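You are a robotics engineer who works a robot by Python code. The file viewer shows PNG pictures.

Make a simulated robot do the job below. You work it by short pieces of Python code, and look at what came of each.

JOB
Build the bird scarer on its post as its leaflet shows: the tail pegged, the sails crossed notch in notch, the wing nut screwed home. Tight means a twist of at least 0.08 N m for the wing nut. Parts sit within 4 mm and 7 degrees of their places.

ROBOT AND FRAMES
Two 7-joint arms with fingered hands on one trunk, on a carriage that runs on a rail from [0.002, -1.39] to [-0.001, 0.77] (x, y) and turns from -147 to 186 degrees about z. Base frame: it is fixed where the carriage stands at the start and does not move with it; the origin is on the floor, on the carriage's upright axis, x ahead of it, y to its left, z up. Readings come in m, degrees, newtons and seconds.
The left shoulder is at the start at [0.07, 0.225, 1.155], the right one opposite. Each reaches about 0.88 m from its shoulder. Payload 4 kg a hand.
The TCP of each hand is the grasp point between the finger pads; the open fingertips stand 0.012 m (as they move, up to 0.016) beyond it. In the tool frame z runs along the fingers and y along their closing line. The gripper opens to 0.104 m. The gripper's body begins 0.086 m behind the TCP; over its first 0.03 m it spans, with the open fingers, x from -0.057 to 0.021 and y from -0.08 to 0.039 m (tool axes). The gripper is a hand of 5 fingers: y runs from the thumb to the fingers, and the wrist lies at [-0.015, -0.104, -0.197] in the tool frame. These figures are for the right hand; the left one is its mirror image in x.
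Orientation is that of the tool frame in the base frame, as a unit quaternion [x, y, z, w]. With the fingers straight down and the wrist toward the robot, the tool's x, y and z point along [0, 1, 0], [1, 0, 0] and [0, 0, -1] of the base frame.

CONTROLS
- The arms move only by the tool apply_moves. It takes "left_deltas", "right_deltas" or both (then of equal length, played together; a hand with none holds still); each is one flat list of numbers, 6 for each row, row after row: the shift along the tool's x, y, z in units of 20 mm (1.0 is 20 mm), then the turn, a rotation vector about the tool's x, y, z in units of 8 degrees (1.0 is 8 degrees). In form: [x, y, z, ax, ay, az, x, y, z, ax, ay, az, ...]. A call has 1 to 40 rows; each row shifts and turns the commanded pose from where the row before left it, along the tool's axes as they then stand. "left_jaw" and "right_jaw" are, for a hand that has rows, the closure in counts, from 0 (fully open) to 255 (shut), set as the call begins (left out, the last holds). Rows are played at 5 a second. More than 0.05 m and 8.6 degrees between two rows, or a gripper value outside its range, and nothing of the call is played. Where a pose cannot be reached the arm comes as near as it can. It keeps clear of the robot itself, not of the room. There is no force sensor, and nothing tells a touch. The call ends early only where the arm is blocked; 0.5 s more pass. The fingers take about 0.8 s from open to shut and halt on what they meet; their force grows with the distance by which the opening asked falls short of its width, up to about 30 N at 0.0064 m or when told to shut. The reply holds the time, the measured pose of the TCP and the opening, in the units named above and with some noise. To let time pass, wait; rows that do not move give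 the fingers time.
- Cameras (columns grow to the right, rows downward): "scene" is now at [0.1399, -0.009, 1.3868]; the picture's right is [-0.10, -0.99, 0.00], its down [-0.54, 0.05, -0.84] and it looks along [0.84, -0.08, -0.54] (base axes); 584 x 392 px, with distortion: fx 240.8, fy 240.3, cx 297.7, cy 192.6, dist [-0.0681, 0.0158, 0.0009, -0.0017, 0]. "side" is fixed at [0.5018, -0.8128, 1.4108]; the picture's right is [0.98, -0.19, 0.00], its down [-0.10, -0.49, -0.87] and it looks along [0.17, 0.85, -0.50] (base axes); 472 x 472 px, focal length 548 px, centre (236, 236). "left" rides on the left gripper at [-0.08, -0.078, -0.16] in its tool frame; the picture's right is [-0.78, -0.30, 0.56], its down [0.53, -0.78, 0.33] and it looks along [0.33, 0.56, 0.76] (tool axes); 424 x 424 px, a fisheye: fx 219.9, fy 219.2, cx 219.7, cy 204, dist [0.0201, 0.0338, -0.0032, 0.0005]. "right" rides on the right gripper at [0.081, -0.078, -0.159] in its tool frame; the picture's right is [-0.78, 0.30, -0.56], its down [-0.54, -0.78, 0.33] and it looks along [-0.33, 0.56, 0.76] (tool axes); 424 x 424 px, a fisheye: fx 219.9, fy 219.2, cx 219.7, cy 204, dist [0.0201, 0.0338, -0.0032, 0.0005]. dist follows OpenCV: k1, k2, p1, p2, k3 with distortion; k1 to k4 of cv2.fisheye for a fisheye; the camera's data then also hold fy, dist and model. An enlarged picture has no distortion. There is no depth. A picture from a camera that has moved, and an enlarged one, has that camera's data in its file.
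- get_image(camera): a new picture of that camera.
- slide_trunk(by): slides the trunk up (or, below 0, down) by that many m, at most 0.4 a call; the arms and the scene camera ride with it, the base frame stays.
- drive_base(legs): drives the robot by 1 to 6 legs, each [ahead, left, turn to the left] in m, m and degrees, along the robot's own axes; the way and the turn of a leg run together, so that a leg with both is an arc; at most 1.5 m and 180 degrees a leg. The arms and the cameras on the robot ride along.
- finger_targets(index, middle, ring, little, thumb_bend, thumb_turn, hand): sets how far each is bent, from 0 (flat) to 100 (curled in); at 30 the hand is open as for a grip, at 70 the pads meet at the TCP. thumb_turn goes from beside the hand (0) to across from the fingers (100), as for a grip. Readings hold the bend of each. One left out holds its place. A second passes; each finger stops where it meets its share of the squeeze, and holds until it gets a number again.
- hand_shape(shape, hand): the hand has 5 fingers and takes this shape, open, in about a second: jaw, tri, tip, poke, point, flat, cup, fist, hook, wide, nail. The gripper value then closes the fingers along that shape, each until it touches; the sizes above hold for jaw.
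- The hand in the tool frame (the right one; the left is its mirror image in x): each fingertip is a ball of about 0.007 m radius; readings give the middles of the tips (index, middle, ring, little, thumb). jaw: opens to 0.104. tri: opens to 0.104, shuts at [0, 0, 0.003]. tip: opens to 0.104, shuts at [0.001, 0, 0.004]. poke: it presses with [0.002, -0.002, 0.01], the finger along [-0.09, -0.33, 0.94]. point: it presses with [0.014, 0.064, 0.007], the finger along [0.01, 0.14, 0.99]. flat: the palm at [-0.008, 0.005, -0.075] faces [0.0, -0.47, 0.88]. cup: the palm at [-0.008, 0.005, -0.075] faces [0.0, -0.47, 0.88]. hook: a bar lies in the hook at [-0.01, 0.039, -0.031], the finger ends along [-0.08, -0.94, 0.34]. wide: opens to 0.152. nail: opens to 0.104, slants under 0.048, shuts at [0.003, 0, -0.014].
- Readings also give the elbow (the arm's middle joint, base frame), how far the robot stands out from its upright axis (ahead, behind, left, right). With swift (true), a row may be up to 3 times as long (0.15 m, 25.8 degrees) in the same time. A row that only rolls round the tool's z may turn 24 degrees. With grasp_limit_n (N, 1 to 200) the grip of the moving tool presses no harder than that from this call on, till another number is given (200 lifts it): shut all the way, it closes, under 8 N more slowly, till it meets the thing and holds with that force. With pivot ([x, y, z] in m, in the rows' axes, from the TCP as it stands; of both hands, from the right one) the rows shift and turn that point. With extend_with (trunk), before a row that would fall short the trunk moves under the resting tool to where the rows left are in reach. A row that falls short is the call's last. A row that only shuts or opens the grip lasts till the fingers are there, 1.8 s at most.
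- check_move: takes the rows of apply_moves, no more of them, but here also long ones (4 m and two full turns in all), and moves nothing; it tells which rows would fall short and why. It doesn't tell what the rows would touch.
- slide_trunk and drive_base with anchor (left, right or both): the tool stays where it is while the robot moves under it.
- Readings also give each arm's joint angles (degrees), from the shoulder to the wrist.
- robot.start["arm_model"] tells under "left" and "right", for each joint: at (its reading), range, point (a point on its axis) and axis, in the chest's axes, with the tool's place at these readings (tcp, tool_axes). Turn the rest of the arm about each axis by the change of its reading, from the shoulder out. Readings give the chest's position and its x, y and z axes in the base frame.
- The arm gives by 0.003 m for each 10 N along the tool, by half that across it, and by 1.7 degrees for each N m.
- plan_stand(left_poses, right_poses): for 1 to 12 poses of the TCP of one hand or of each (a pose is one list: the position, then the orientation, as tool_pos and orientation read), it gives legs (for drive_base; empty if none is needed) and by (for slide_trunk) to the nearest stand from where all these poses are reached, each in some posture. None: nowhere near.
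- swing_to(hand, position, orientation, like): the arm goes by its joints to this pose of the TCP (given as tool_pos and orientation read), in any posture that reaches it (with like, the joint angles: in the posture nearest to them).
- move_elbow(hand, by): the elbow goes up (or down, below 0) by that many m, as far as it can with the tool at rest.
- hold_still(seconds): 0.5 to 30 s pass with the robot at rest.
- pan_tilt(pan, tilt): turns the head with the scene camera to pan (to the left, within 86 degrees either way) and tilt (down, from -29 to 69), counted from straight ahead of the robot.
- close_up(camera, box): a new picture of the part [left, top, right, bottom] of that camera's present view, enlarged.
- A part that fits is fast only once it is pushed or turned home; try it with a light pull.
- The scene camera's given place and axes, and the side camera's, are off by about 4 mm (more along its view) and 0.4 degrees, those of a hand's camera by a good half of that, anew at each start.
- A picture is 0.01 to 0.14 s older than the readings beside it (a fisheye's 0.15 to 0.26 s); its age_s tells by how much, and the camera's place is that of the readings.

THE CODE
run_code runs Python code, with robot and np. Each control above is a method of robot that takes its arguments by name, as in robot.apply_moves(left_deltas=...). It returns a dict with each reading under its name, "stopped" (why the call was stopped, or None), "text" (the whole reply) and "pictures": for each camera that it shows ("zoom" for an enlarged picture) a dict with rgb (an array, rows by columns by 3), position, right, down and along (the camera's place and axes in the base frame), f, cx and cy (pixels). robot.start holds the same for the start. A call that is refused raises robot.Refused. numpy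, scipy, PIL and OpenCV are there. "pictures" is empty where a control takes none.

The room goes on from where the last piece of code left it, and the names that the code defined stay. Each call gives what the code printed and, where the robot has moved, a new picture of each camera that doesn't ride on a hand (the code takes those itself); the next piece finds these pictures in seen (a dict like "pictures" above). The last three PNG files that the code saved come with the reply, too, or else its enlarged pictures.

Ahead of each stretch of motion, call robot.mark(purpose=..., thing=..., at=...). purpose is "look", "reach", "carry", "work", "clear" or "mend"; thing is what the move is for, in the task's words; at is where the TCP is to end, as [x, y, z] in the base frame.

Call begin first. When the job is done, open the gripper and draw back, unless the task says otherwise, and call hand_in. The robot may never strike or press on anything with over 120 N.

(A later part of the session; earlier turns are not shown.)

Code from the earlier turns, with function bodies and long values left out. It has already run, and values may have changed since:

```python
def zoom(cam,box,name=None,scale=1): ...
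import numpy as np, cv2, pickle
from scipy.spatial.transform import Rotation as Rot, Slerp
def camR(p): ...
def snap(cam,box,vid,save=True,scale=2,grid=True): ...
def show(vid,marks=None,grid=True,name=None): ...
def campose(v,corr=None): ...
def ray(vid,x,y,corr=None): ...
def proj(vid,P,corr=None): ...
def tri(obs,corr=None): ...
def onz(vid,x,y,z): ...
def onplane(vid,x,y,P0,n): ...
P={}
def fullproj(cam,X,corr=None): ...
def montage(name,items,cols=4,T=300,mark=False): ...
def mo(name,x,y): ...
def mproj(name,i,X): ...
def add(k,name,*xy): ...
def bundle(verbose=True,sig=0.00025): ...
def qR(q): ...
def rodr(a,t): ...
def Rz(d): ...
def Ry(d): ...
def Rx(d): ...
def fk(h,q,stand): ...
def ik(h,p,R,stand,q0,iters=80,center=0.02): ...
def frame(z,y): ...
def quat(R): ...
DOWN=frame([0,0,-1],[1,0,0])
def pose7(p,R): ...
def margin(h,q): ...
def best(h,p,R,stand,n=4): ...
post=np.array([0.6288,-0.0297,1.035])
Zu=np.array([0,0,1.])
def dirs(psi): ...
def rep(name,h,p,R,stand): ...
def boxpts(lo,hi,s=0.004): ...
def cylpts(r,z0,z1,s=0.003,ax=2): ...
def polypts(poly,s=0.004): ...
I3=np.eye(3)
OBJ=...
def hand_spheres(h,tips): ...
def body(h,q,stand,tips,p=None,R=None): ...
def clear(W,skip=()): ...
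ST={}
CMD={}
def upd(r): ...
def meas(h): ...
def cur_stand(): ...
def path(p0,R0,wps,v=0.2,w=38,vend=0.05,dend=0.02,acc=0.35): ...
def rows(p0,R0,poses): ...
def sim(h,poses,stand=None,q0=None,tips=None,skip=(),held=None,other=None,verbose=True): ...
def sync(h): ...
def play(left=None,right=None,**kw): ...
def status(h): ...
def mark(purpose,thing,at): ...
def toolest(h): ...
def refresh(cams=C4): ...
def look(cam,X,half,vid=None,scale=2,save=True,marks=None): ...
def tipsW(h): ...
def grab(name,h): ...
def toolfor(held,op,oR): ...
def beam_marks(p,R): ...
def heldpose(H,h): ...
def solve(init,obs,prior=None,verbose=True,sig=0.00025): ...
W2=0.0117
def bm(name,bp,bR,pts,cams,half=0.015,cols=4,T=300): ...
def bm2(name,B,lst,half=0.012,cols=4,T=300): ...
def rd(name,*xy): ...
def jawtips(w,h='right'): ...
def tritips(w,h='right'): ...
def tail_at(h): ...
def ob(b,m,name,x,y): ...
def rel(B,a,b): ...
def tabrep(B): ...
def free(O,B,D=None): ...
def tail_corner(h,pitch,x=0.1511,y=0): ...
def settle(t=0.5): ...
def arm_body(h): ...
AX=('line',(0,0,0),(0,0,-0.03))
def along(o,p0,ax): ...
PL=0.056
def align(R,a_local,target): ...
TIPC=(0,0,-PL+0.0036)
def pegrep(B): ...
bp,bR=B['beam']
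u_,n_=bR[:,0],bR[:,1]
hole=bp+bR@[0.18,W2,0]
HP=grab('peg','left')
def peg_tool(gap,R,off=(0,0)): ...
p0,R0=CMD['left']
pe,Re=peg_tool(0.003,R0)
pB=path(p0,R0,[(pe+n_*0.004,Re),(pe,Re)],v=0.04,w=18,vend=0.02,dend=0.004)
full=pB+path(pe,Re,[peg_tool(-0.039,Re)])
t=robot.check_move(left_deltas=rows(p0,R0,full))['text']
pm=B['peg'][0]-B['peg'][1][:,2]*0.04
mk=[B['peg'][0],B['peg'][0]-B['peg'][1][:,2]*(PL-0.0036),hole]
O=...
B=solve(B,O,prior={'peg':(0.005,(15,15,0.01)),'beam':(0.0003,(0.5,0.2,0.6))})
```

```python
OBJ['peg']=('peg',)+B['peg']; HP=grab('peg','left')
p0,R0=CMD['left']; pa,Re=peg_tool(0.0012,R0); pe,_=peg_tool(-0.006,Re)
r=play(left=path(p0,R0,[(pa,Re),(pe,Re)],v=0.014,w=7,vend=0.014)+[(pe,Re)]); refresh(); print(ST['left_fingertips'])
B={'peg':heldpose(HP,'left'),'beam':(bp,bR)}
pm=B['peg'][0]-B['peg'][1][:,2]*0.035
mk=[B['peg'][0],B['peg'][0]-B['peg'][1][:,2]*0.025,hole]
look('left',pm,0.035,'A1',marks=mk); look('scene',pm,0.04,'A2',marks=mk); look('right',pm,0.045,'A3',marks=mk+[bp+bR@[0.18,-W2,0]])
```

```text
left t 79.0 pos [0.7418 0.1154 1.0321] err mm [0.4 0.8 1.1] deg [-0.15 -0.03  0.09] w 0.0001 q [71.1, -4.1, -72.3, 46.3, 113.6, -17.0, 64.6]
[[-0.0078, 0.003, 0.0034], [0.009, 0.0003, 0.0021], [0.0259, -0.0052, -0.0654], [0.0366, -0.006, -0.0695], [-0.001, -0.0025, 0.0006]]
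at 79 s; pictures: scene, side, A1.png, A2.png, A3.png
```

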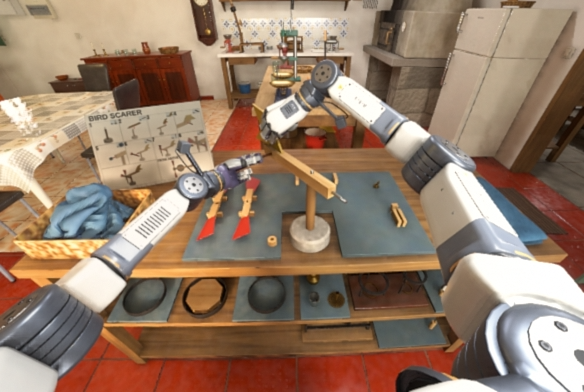

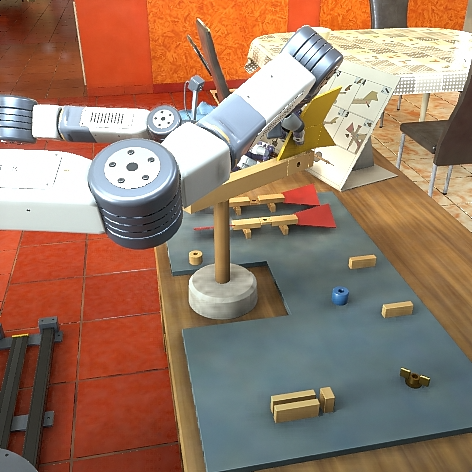

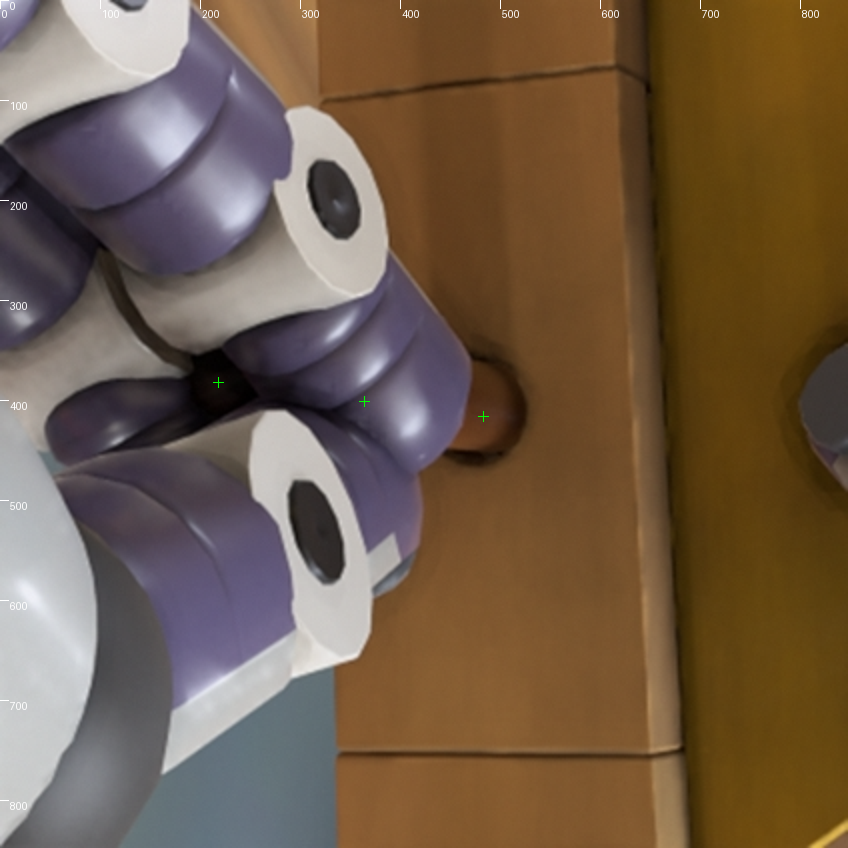

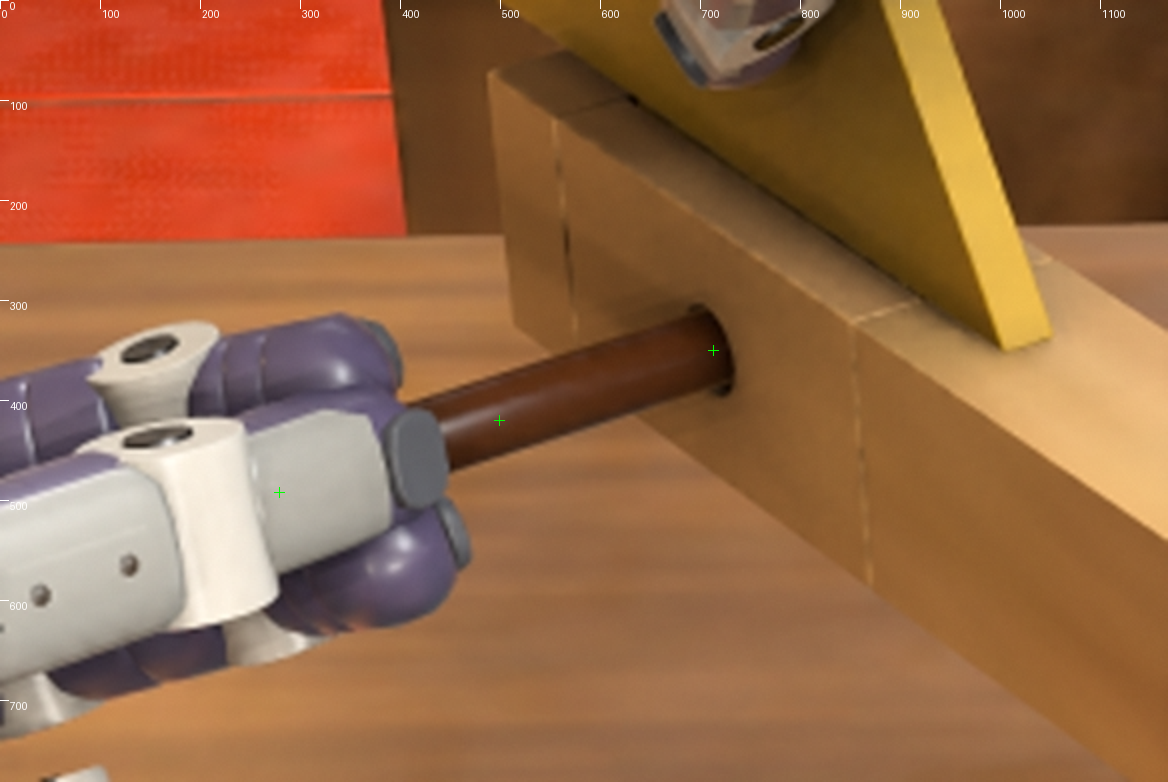

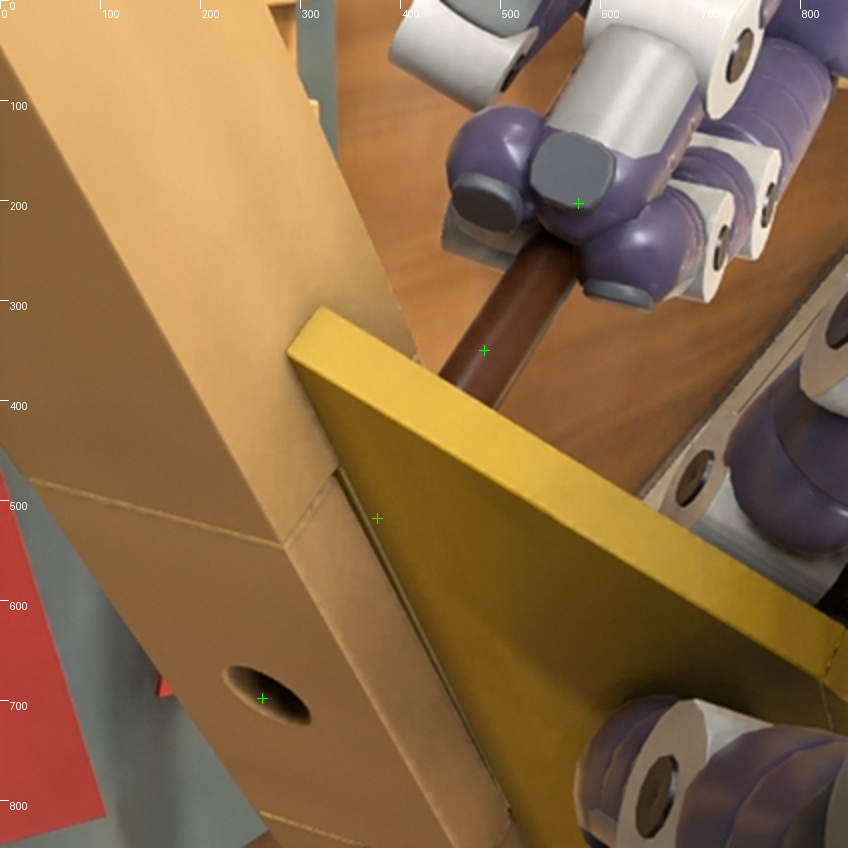

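```python
p0,R0=CMD['left']; pe=p0-n_*0.02
mark('work','peg',p0-n_*0.032)
r=play(left=path(p0,R0,[(pe,R0)],v=0.016,vend=0.016)+[(pe,R0)]); refresh(); print(ST['left_fingertips'])
B={'peg':heldpose(HP,'left'),'beam':(bp,bR)}
mk=[B['peg'][0],B['peg'][0]-B['peg'][1][:,2]*PL,hole]
look('left',hole,0.035,'A1',marks=mk); look('scene',hole,0.04,'A2',marks=mk); look('right',hole-n_*0.005,0.045,'A3',marks=mk+[bp+bR@[0.18,-W2,0]])
```

```text
left t 80.7 pos [0.7521 0.0971 1.0308] err mm [-0.3 -0.9 -0.2] deg [-0.09 -0.09  0.02] w 0.0001 q [73.6, -8.1, -76.4, 40.0, 126.5, -16.1, 55.5]
[[-0.0078, 0.003, 0.0034], [0.009, 0.0003, 0.0021], [0.0259, -0.0052, -0.0654], [0.0366, -0.006, -0.0695], [-0.001, -0.0025, 0.0006]]
at 81 s; pictures: scene, side, A1.png, A2.png, A3.png
```

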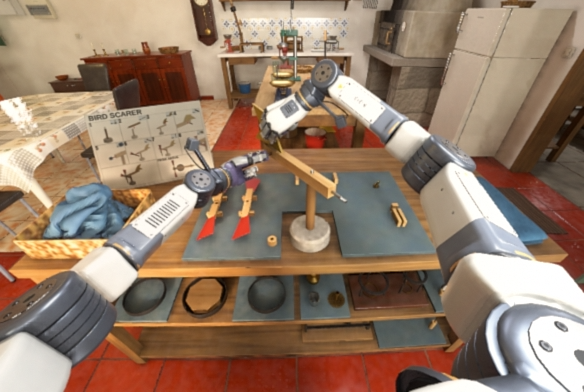

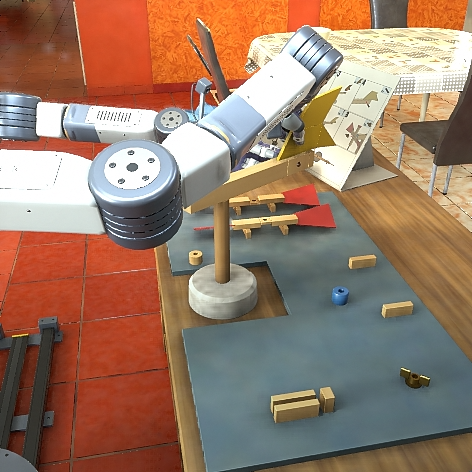

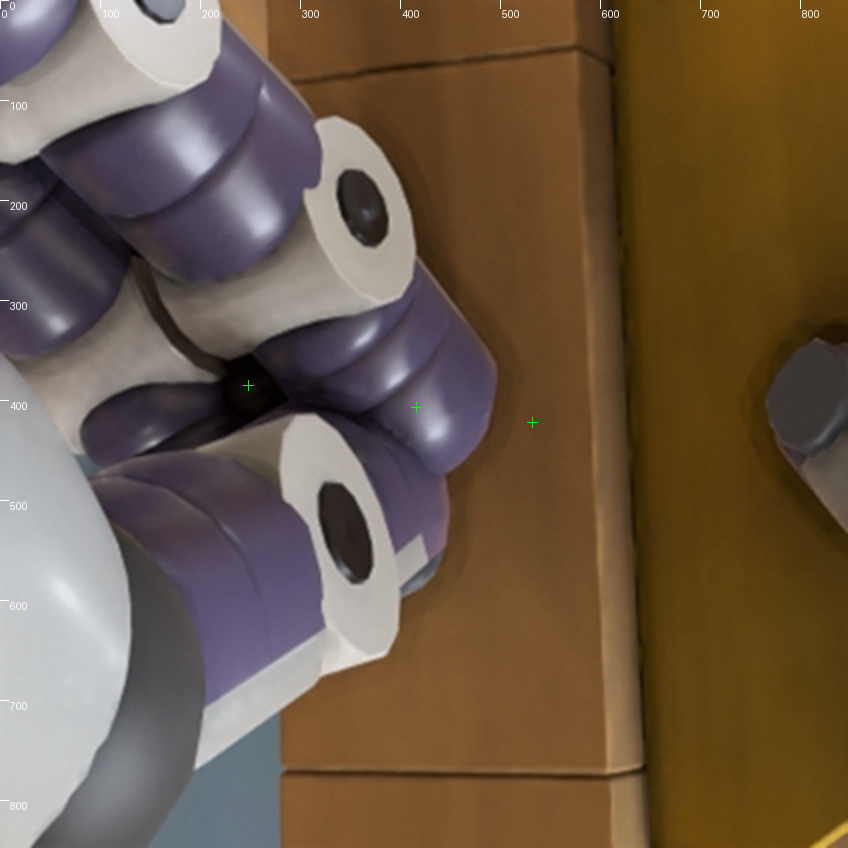

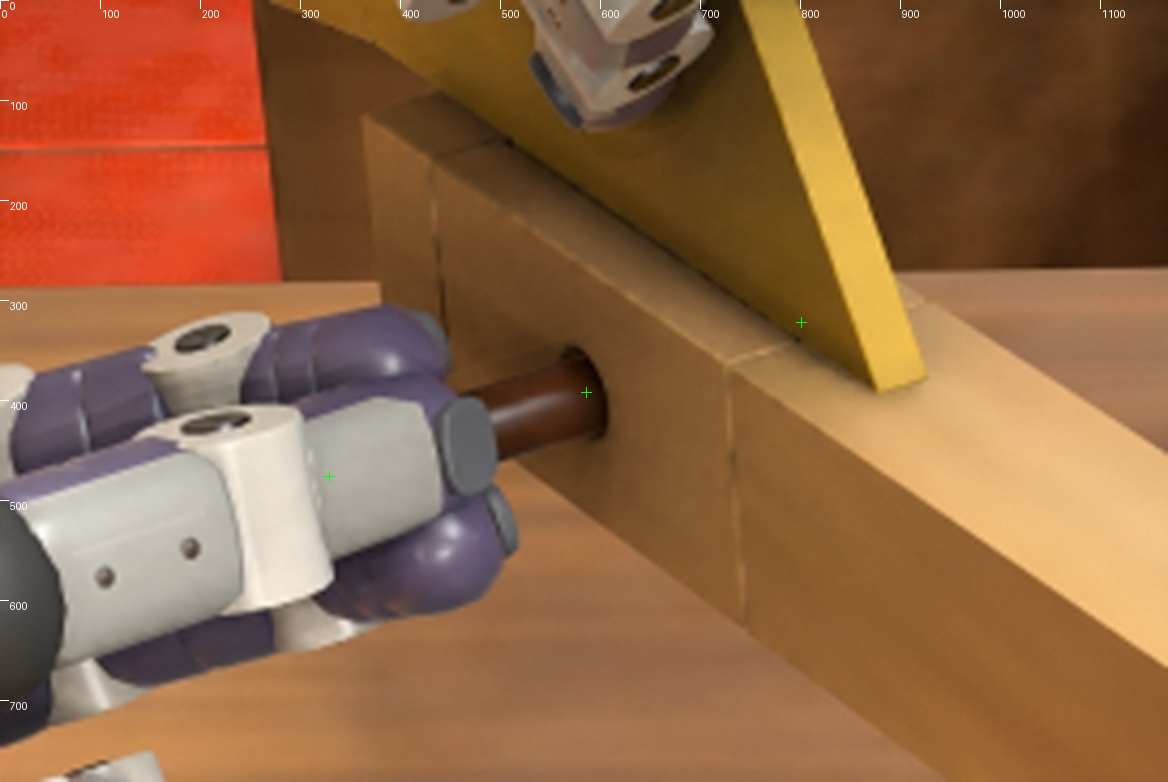

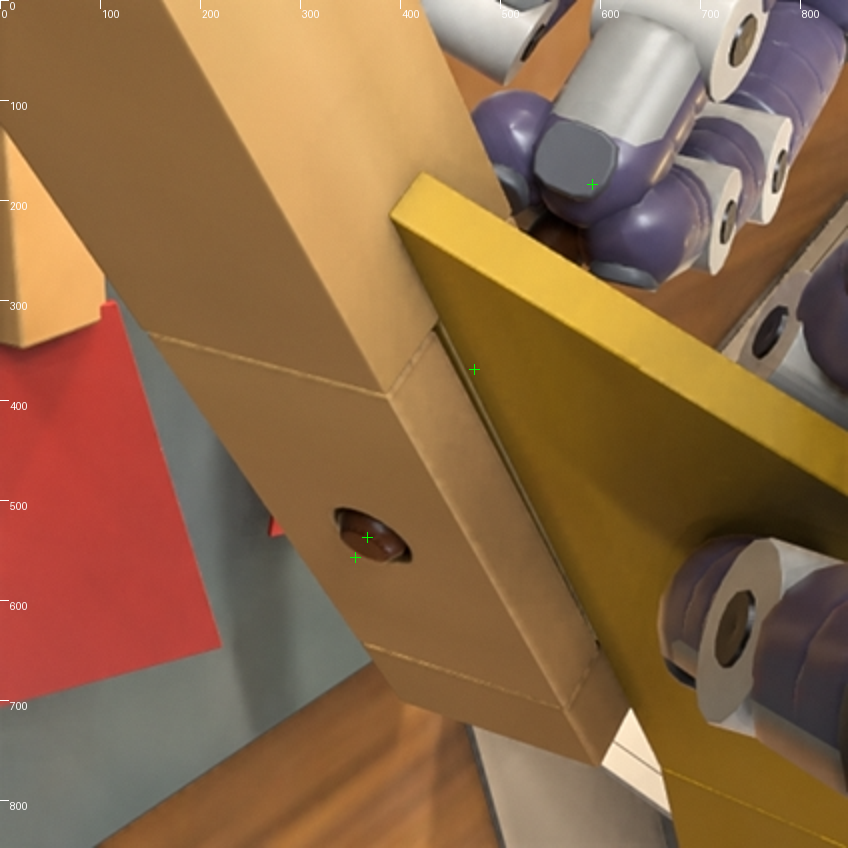

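```python
p0,R0=CMD['left']; pe=p0-n_*0.0135
r=play(left=path(p0,R0,[(pe,R0)],v=0.016,vend=0.012)+[(pe,R0)]); refresh(); print(ST['left_fingertips'])
B={'peg':heldpose(HP,'left'),'beam':(bp,bR)}
ex=bp+bR@[0.18,-W2,0]
mk=[ex-n_*d for d in(0,0.01,0.016)]
look('side',ex,0.03,'A1',marks=mk); look('scene',hole,0.04,'A2',marks=[hole]); look('right',ex,0.035,'A3',marks=mk)
```

```text
left t 82.4 pos [0.7596 0.086  1.0312] err mm [-0.3 -0.8  0.1] deg [-0.23 -0.12 -0.06] w 0.0001 q [73.5, -11.3, -74.6, 35.9, 126.4, -17.1, 53.5]
[[-0.0078, 0.003, 0.0034], [0.009, 0.0003, 0.0021], [0.0259, -0.0052, -0.0654], [0.0366, -0.006, -0.0695], [-0.001, -0.0025, 0.0006]]
at 82 s; pictures: scene, side, A1.png, A2.png, A3.png
```

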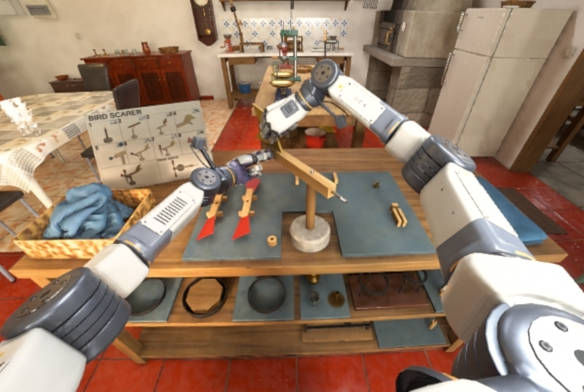

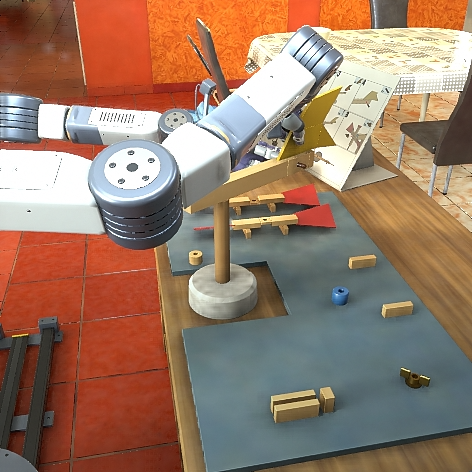

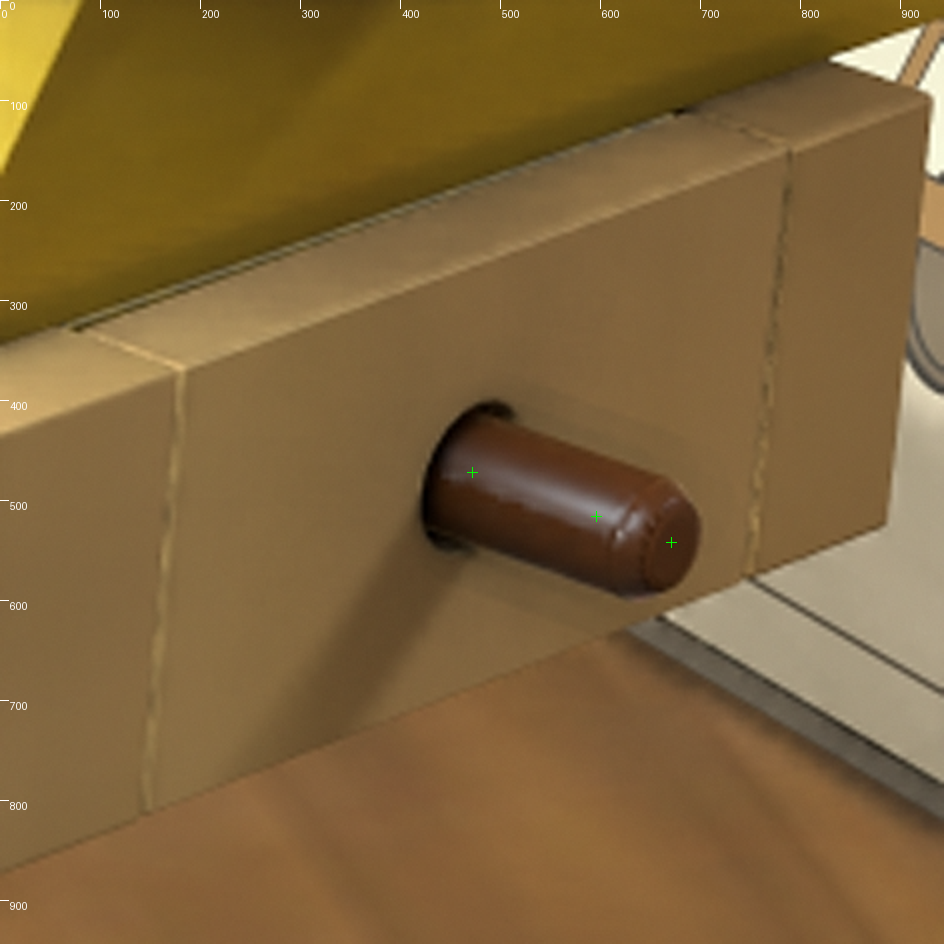

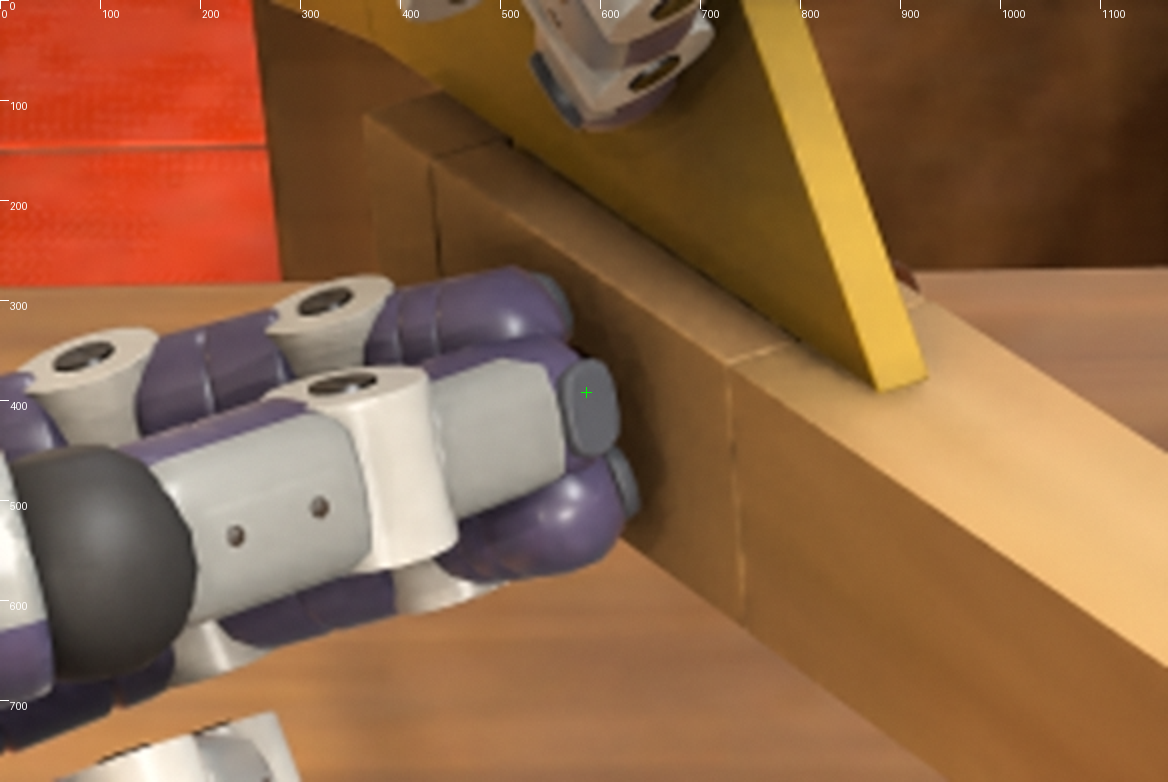

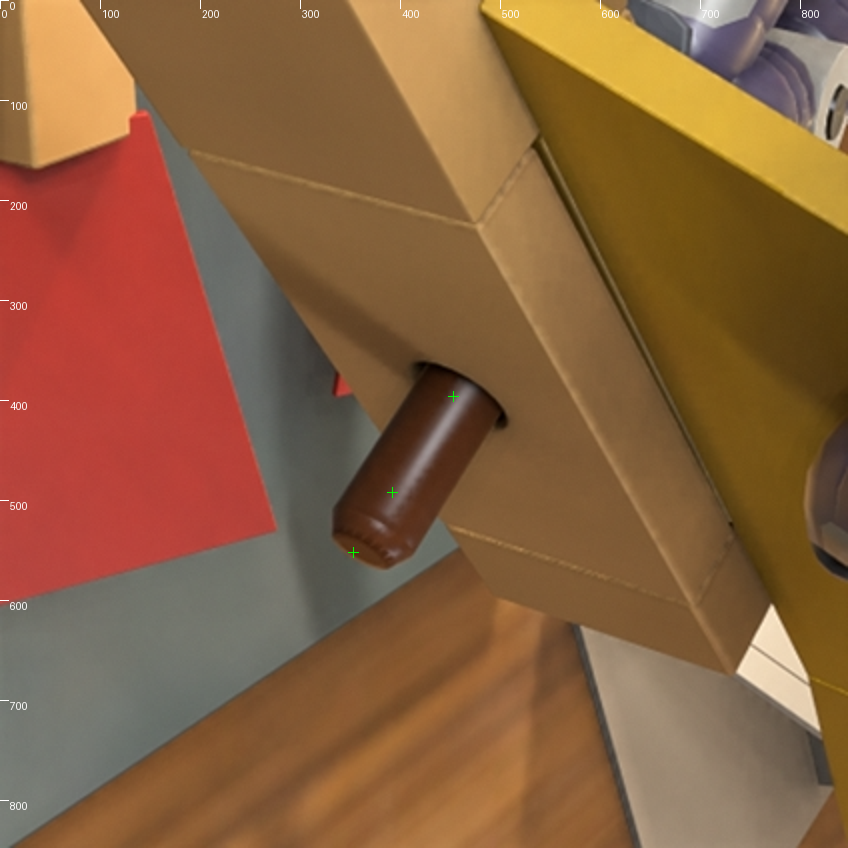

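```python
mark('clear','peg',CMD['left'][0]+n_*0.06)
r=play(left=[CMD['left']],left_jaw=185); refresh(); print(ST['left_fingertips'])
look('side',ex,0.03,'A1',marks=mk); look('left',hole+n_*0.008,0.035,'A2',marks=[hole,hole+n_*0.016])
```

```text
left t 83.8 pos [0.759  0.0876 1.0313] err mm [-0.9  0.8  0.2] deg [-0.08  0.07  0.25] w 0.0319 q [73.6, -11.2, -74.7, 36.1, 126.3, -17.0, 53.6]
[[-0.0084, 0.0248, 0.0039], [0.0094, 0.0222, 0.0038], [0.0253, -0.007, -0.0564], [0.0363, -0.0084, -0.0618], [0.0002, -0.0228, 0.0028]]
at 84 s; pictures: scene, side, A1.png, A2.png
```

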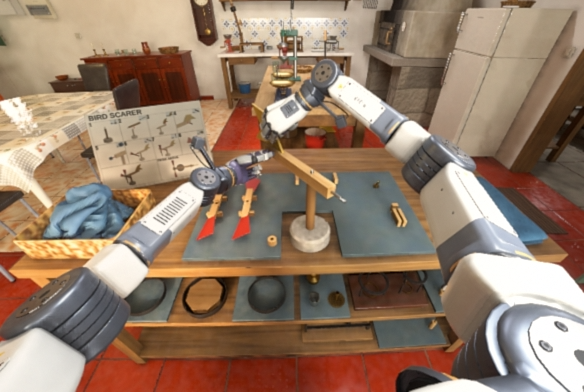

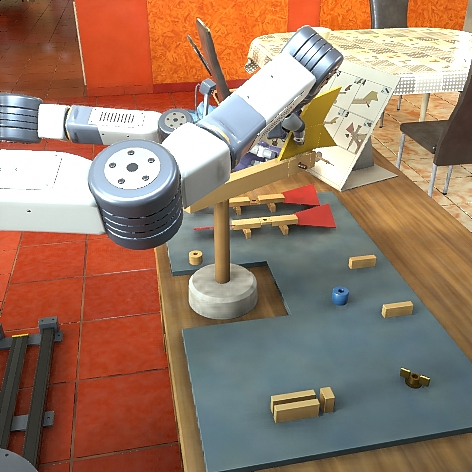

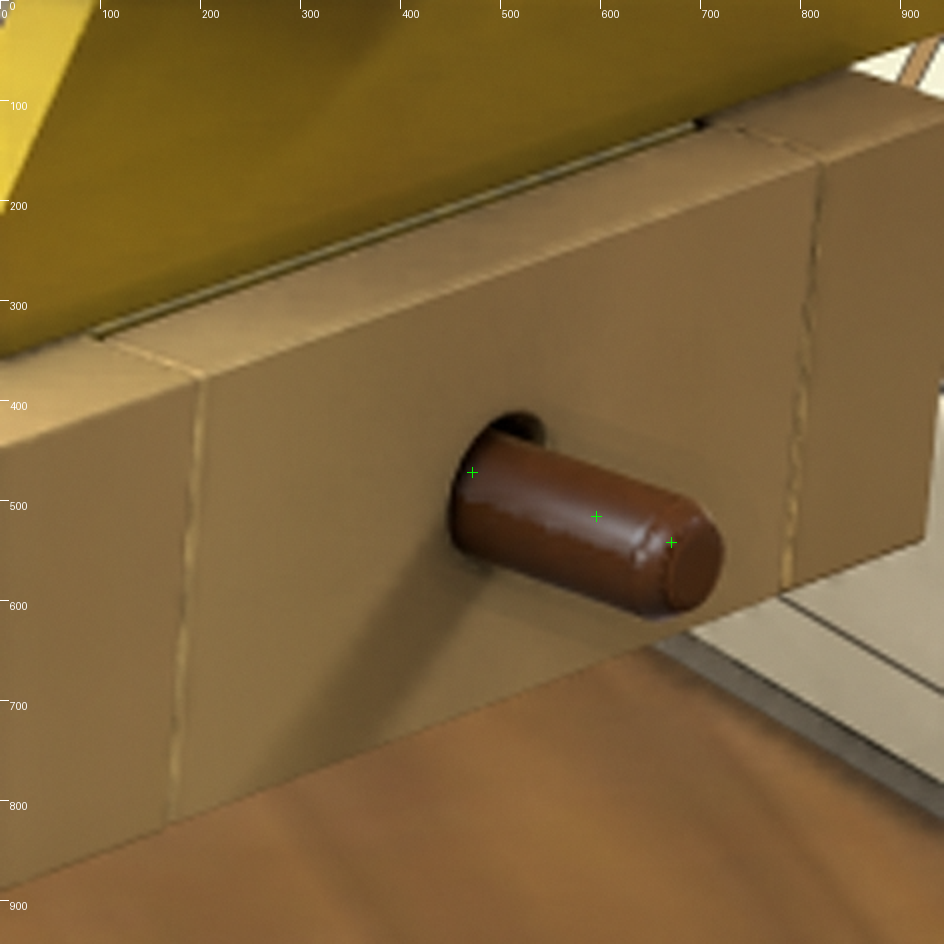

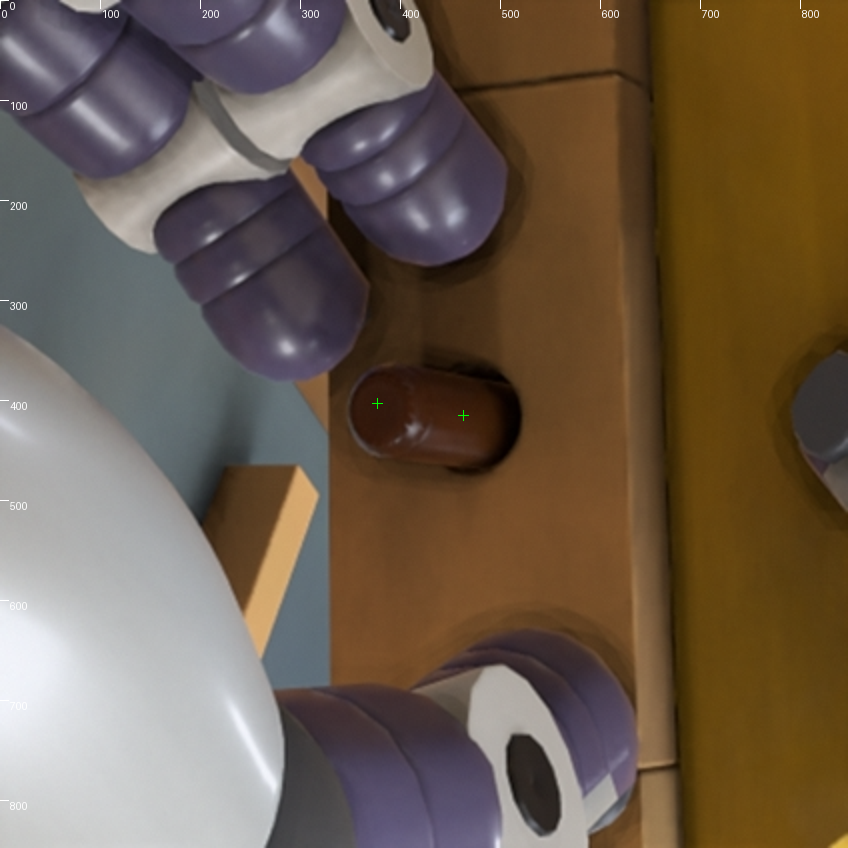

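```python
OBJ['peg']=('peg',hole+n_*0.016,frame(n_,u_))
pl0,Rl0=CMD['left']; RLs=Rz(-75)@DOWN; pLs=np.array([0.55,0.27,1.0])
lp=path(pl0,Rl0,[(pl0+n_*0.045,Rl0),(pLs,RLs)],v=0.15,w=36,vend=0.1)
sim('left',lp,other=arm_body('right'))
p0,R0=CMD['right']; sp=P['spacer']; OBJ['spacer']=('spacer',sp-[0,0,0.011],I3)
tipA=bp+bR@[-0.121,0,0]
for hd in(90,70,50):
    Rg=Rz(hd)@DOWN; pg=sp+[0,0,-0.007+0.0035]
    pA=path(p0,R0,[(p0-R0[:,2]*0.06,R0),([0.78,-0.085,1.07],Slerp([0,1],Rot.from_matrix(np.array([R0,Rg])))(0.6).as_matrix()),(pg+[0,0,0.075],Rg),(pg,Rg)])
    print('heading',hd); q=sim('right',pA,tips=jawtips(0.045))
    for roll in(0,45,90):
        Ri=rodr(u_,np.radians(roll))@frame(u_,n_); pi_=tipA-u_*0.03
        pB=path(pg,Rg,[(pg+[0,0,0.04],Rg),([0.62,-0.2,1.0],Slerp([0,1],Rot.from_matrix(np.array([Rg,Ri])))(0.55).as_matrix()),(pi_-u_*0.01-n_*0.03,Ri),(pi_,Ri),(pi_+u_*0.056,Ri)])
        print(' roll',roll,Ri[:,1].round(2)); sim('right',pB,q0=q,tips=tritips(0.028),skip=('spacer',))
```

```text
left 26 rows; ik err 0.0000 margin (np.float64(14.066008157264129), 0, array([ 73.,  -9., -75.,  39., 124., -17.,  56.])) end q [ 81.  10. -61.  56.  99. -88. -58.] elbow [0.233 0.424 1.111]
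  clear: {'beam': (8, 0, 23), 'tail': (16, 0, 30), 'peg': (7, 0, 30), 'otherarm': (24, 0, 52)}
heading 90
right 17 rows; ik err 0.0197 margin (np.float64(1.0), 11, array([ 87.,  32., -72.,   3., -69.,  89.,  88.])) end q [ 79.  32. -67.   3. -70.  84.  84.] elbow [ 0.505 -0.172  1.105]
  clear: {'beam': (28, 0, 23), 'tail': (15, 1, 52), 'peg': (35, 0, 23), 'spacer': (9, 16, 52), 'room': (10, 16, 23)}
 roll 0 [-0.55  0.83 -0.  ]
right 21 rows; ik err 1.3757 margin (np.float64(1.0), 0, array([ 80.,  32., -67.,   3., -71.,  84.,  84.])) end q [ 145.  -22. -102.    3. -107.   75. -171.] elbow [0.26  0.048 1.403]
  clear: {'beam': (2, 17, 52), 'room': (19, 0, 23)}
 roll 45 [-0.37  0.6   0.71]
right 20 rows; ik err 1.1634 margin (np.float64(1.0), 0, array([ 80.,  32., -67.,   3., -71.,  84.,  84.])) end q [ 169.  -22.  -87.    3.  -93.  113. -171.] elbow [ 0.15  -0.01   1.457]
  clear: {'beam': (6, 16, 52), 'room': (19, 0, 23)}
 roll 90 [0.03 0.02 1.  ]
right 22 rows; ik err 1.3378 margin (np.float64(1.0), 0, array([ 80.,  32., -67.,   3., -71.,  84.,  84.])) end q [ 158.  -22. -102.    3. -108.   92. -171.] elbow [0.204 0.019 1.439]
  clear: {'beam': (10, 18, 30), 'room': (19, 0, 23)}
heading 70
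right 18 rows; ik err 0.0000 margin (np.float64(31.178744994674837), 17, array([ 73.,  46., -72.,  33., -68.,  65., 114.])) end q [ 73.  46. -72.  33. -68.  65. 114.] elbow [ 0.489 -0.257  1.088]
  clear: {'beam': (28, 0, 23), 'tail': (16, 0, 52), 'peg': (35, 0, 23), 'spacer': (9, 17, 52), 'room': (8, 17, 30)}
 roll 0 [-0.55  0.83 -0.  ]
right 22 rows; ik err 0.0000 margin (np.float64(7.83093146293254), 17, array([ 109.,  126., -121.,  136.,  -17.,   29.,   -1.])) end q [ 113.  116. -125.  131.  -11.   24.   -6.] elbow [ 0.212 -0.498  1.093]
  clear: {'beam': (2, 18, 52), 'room': (19, 0, 52)}
 roll 45 [-0.37  0.6   0.71]
right 20 rows; ik err 0.0522 margin (np.float64(1.0), 16, array([ 127.,  131., -146.,  131.,   20.,   32.,  -12.])) end q [ 128.  121. -146.  128.   36.   34.  -25.] elbow [ 0.203 -0.484  1.04 ]
  clear: {'beam': (6, 16, 52), 'room': (19, 0, 52)}
 roll 90 [0.03 0.02 1.  ]
right 21 rows; ik err 0.2008 margin (np.float64(1.0), 14, array([ 126.,  143., -146.,  130.,   42.,   35.,    6.])) end q [ 144.  146. -146.  134.   47.   26.  -14.] elbow [ 0.132 -0.411  0.921]
  clear: {'beam': (10, 17, 30), 'room': (19, 0, 52)}
heading 50
right 20 rows; ik err 0.0000 margin (np.float64(19.64330617747507), 14, array([ 80.,  57., -76.,  57., -81.,  58., 152.])) end q [ 72.  54. -77.  52. -78.  49. 147.] elbow [ 0.473 -0.303  1.093]
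  clear: {'beam': (28, 0, 23), 'tail': (16, 0, 52), 'peg': (35, 0, 23), 'spacer': (9, 19, 23), 'room': (9, 19, 30)}
 roll 0 [-0.55  0.83 -0.  ]
right 23 rows; ik err 0.0000 margin (np.float64(7.833781745558724), 18, array([ 119.,  131., -125.,  136.,  -33.,   33.,   13.])) end q [ 123.  119. -131.  131.  -26.   26.    8.] elbow [ 0.204 -0.491  1.06 ]
  clear: {'beam': (2, 19, 52), 'room': (19, 0, 23)}
 roll 45 [-0.37  0.6   0.71]
right 21 rows; ik err 0.0583 margin (np.float64(1.0), 14, array([ 135.,  146., -134.,  126.,  -17.,   41.,   32.])) end q [ 143.  138. -146.  128.   -8.   29.   15.] elbow [ 0.16  -0.435  0.947]
  clear: {'beam': (6, 17, 52), 'room': (18, 0, 23)}
 roll 90 [0.03 0.02 1.  ]
right 20 rows; ik err 0.2008 margin (np.float64(1.0), 11, array([ 136.,  146., -134.,  128.,  -25.,   18.,   79.])) end q [ 144.  146. -146.  134.   47.   26.  -14.] elbow [ 0.132 -0.411  0.921]
  clear: {'beam': (10, 16, 30), 'room': (19, 0, 23)}
at 84 s; pictures: none, as the robot has not moved
```

```python
import time
def track(h,poses,stand,q0,iters=6):
    q=np.array(q0,float); mm=999; em=0; tor=9
    for p,R in poses:
        q,e,pts=ik(h,p,R,stand,q,iters=iters,center=0.01); em=max(em,e); mm=min(mm,margin(h,q))
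        for t in np.linspace(0,1,4):
            x=pts[3]+(pts[5]-pts[3])*t; tor=min(tor,np.hypot(x[0],x[1]-stand[0]))
    return q,mm,em,tor
def slerp(Ra,Rb,t): return Slerp([0,1],Rot.from_matrix(np.array([Ra,Rb])))(t).as_matrix()
Rs=frame(-Zu,[0,-1,0]); t0=time.time()
for stn in((0.1,-30,1.155),(0.15,-35,1.2),(0.05,-40,1.2)):
  for dx in(0.028,-0.055):
    qs=[]
    for s in('s1','s2'):
        pg=np.r_[P[s][0]+dx,P[s][1],0.857]; q,e,_=ik('left',pg,Rs,stn,[75,40,-60,40,95,-90,-90]); qs.append((pg,q,e))
    print(stn,dx,'pick',[(round(margin('left',q)),round(e,3),round(q[3])) for _,q,e in qs])
    if max(e for _,_,e in qs)>0.002: continue
    for psi in(-15,0,15,33):
        u,n=dirs(psi); out=[]
        for (pg,q,_),Ri in((qs[0],frame(u,Zu)),(qs[1],frame(u,-n))):
            pi_=post+[0,0,0.004]-u*0.135+Ri[:,0]*dx
            ps=path(pg,Rs,[(pg+[0,0,0.05],Rs),([0.55,0.17,1.03],slerp(Rs,Ri,0.6)),(pi_-u*0.02,Ri),(pi_+u*0.03,Ri)],v=0.3,w=60,vend=0.3)
            qq,mm,em,tor=track('left',ps,stn,q); out.append(f'm{mm:.0f} e{em:.3f} tor{tor:.2f} {qq.round(0)}')
        print('   psi',psi,' | '.join(out))
print(time.time()-t0)
```

```text
(0.1, -30, 1.155) 0.028 pick [(28, np.float64(0.0), 34), (34, np.float64(0.0), 41)]
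   psi -15 m1 e0.948 tor0.41 [ 159.  146. -146.  143.   57.   74. -122.] | m1 e0.212 tor0.38 [  81.   68. -100.  143.  -22.  -58.    9.]
   psi 0 m1 e0.103 tor0.28 [  48.   35.  -89.  120.  100.  112. -104.] | m1 e0.223 tor0.31 [ 54.  45. -71. 142. -20. -83. -14.]
   psi 15 m1 e0.121 tor0.29 [  36.   20.  -71.  108.   87.  107. -117.] | m1 e0.176 tor0.28 [  58.   29.  -75.  131.  -26. -103.  -17.]
   psi 33 m1 e0.745 tor0.33 [ -65.  146.   72.  108.   68.  114. -171.] | m1 e0.099 tor0.30 [  54.   12.  -68.  112.  -40. -111.  -25.]
(0.1, -30, 1.155) -0.055 pick [(39, np.float64(0.0), 70), (43, np.float64(0.0), 74)]
   psi -15 m1 e1.257 tor0.41 [ 169.  146. -146.  143.   23.   90. -163.] | m1 e0.130 tor0.34 [  79.   63. -117.  139.  -43.  -63.   22.]
   psi 0 m1 e0.097 tor0.29 [  52.   22.  -89.  107.  104.  111. -104.] | m1 e0.176 tor0.28 [ 46.  47. -80. 136. -36. -78.  -5.]
   psi 15 m1 e0.117 tor0.31 [  48.   10.  -78.   90.   97.  112. -111.] | m1 e0.162 tor0.28 [ 45.  30. -77. 126. -39. -95. -12.]
   psi 33 m1 e0.134 tor0.32 [  41.   -9.  -51.   64.   75.  104. -110.] | m1 e0.090 tor0.31 [  50.   15.  -76.  107.  -41. -109.  -13.]
(0.15, -35, 1.2) 0.028 pick [(34, np.float64(0.0), 40), (39, np.float64(0.0), 43)]
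   psi -15 m1 e1.161 tor0.41 [ 168.  146. -146.  142.   16.   89. -135.] | m1 e0.155 tor0.34 [ 60.  63. -87. 141. -29. -62.   4.]
   psi 0 m1 e0.049 tor0.29 [  42.   31.  -85.  110.   96.  112. -101.] | m1 e0.171 tor0.29 [ 42.  40. -67. 136. -31. -81. -16.]
   psi 15 m1 e0.065 tor0.29 [  37.   17.  -73.   97.   88.  112. -111.] | m1 e0.129 tor0.29 [ 49.  26. -72. 124. -36. -99. -18.]
   psi 33 m1 e0.767 tor0.34 [ -65.  146.   72.  104.   76.  114. -171.] | m1 e0.069 tor0.32 [  51.   11.  -69.  104.  -43. -109.  -19.]
(0.15, -35, 1.2) -0.055 pick [(46, np.float64(0.0), 73), (49, np.float64(0.0), 75)]
   psi -15 m1 e1.248 tor0.41 [ 169.  143. -141.  128.  -18.   93. -171.] | m1 e0.107 tor0.32 [ 54.  59. -96. 132. -47. -63.  15.]
   psi 0 m1 e0.050 tor0.30 [  47.   19.  -86.   96.  101.  112. -100.] | m1 e0.145 tor0.29 [ 34.  41. -72. 127. -44. -75.  -6.]
   psi 15 m1 e0.064 tor0.31 [  45.    6.  -75.   78.   95.  112. -105.] | m1 e0.122 tor0.29 [ 38.  26. -73. 116. -46. -91. -10.]
   psi 33 m1 e0.080 tor0.32 [  46.  -12.  -54.   46.   82.  112. -101.] | m1 e0.073 tor0.32 [  48.   13.  -77.   97.  -42. -108.   -6.]
(0.05, -40, 1.2) 0.028 pick [(27, np.float64(0.0), 29), (36, np.float64(0.0), 46)]
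   psi -15 m1 e0.488 tor0.41 [ 158.  146. -146.  143.  160.  -23. -171.] | m1 e0.230 tor0.41 [ 108.  100. -144.  143.  133.   46. -161.]
   psi 0 m1 e0.675 tor0.41 [ 169.  146. -146.  143.  132.  -20. -171.] | m1 e0.308 tor0.34 [  51.   72.  -87.  143.  144.   84. -171.]
   psi 15 m1 e0.995 tor0.40 [ 169.  146. -146.  112.    8.  114. -152.] | m1 e0.305 tor0.32 [ -65.  143.   45.  143.  163.  114. -148.]
   psi 33 m1 e0.985 tor0.40 [ 169.  146. -146.  110.   19.  112. -158.] | m1 e0.452 tor0.31 [ -65.  146.   63.  139.  163.  114. -165.]
(0.05, -40, 1.2) -0.055 pick [(19, np.float64(0.0), 67), (46, np.float64(0.0), 76)]
   psi -15 m1 e0.649 tor0.41 [ 169.  146. -146.  143.  128.  -10. -171.] | m1 e0.231 tor0.36 [  88.   82. -145.  140.  114.   67. -145.]
   psi 0 m1 e1.105 tor0.41 [ 169.  145. -146.  120.   -2.  107. -156.] | m1 e0.193 tor0.30 [  40.   67.  -90.  141.  129.   83. -167.]
   psi 15 m1 e1.077 tor0.40 [ 169.  141. -146.  108.   15.  113. -165.] | m1 e0.251 tor0.27 [  54.   49.  -99.  134.  140.  108. -171.]
   psi 33 m1 e1.042 tor0.40 [ 169.  146. -146.  110.   21.  105. -156.] | m1 e0.442 tor0.32 [ -65.  146.   54.  134.  163.  114. -153.]
5.479585409164429
at 84 s; pictures: none, as the robot has not moved
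```

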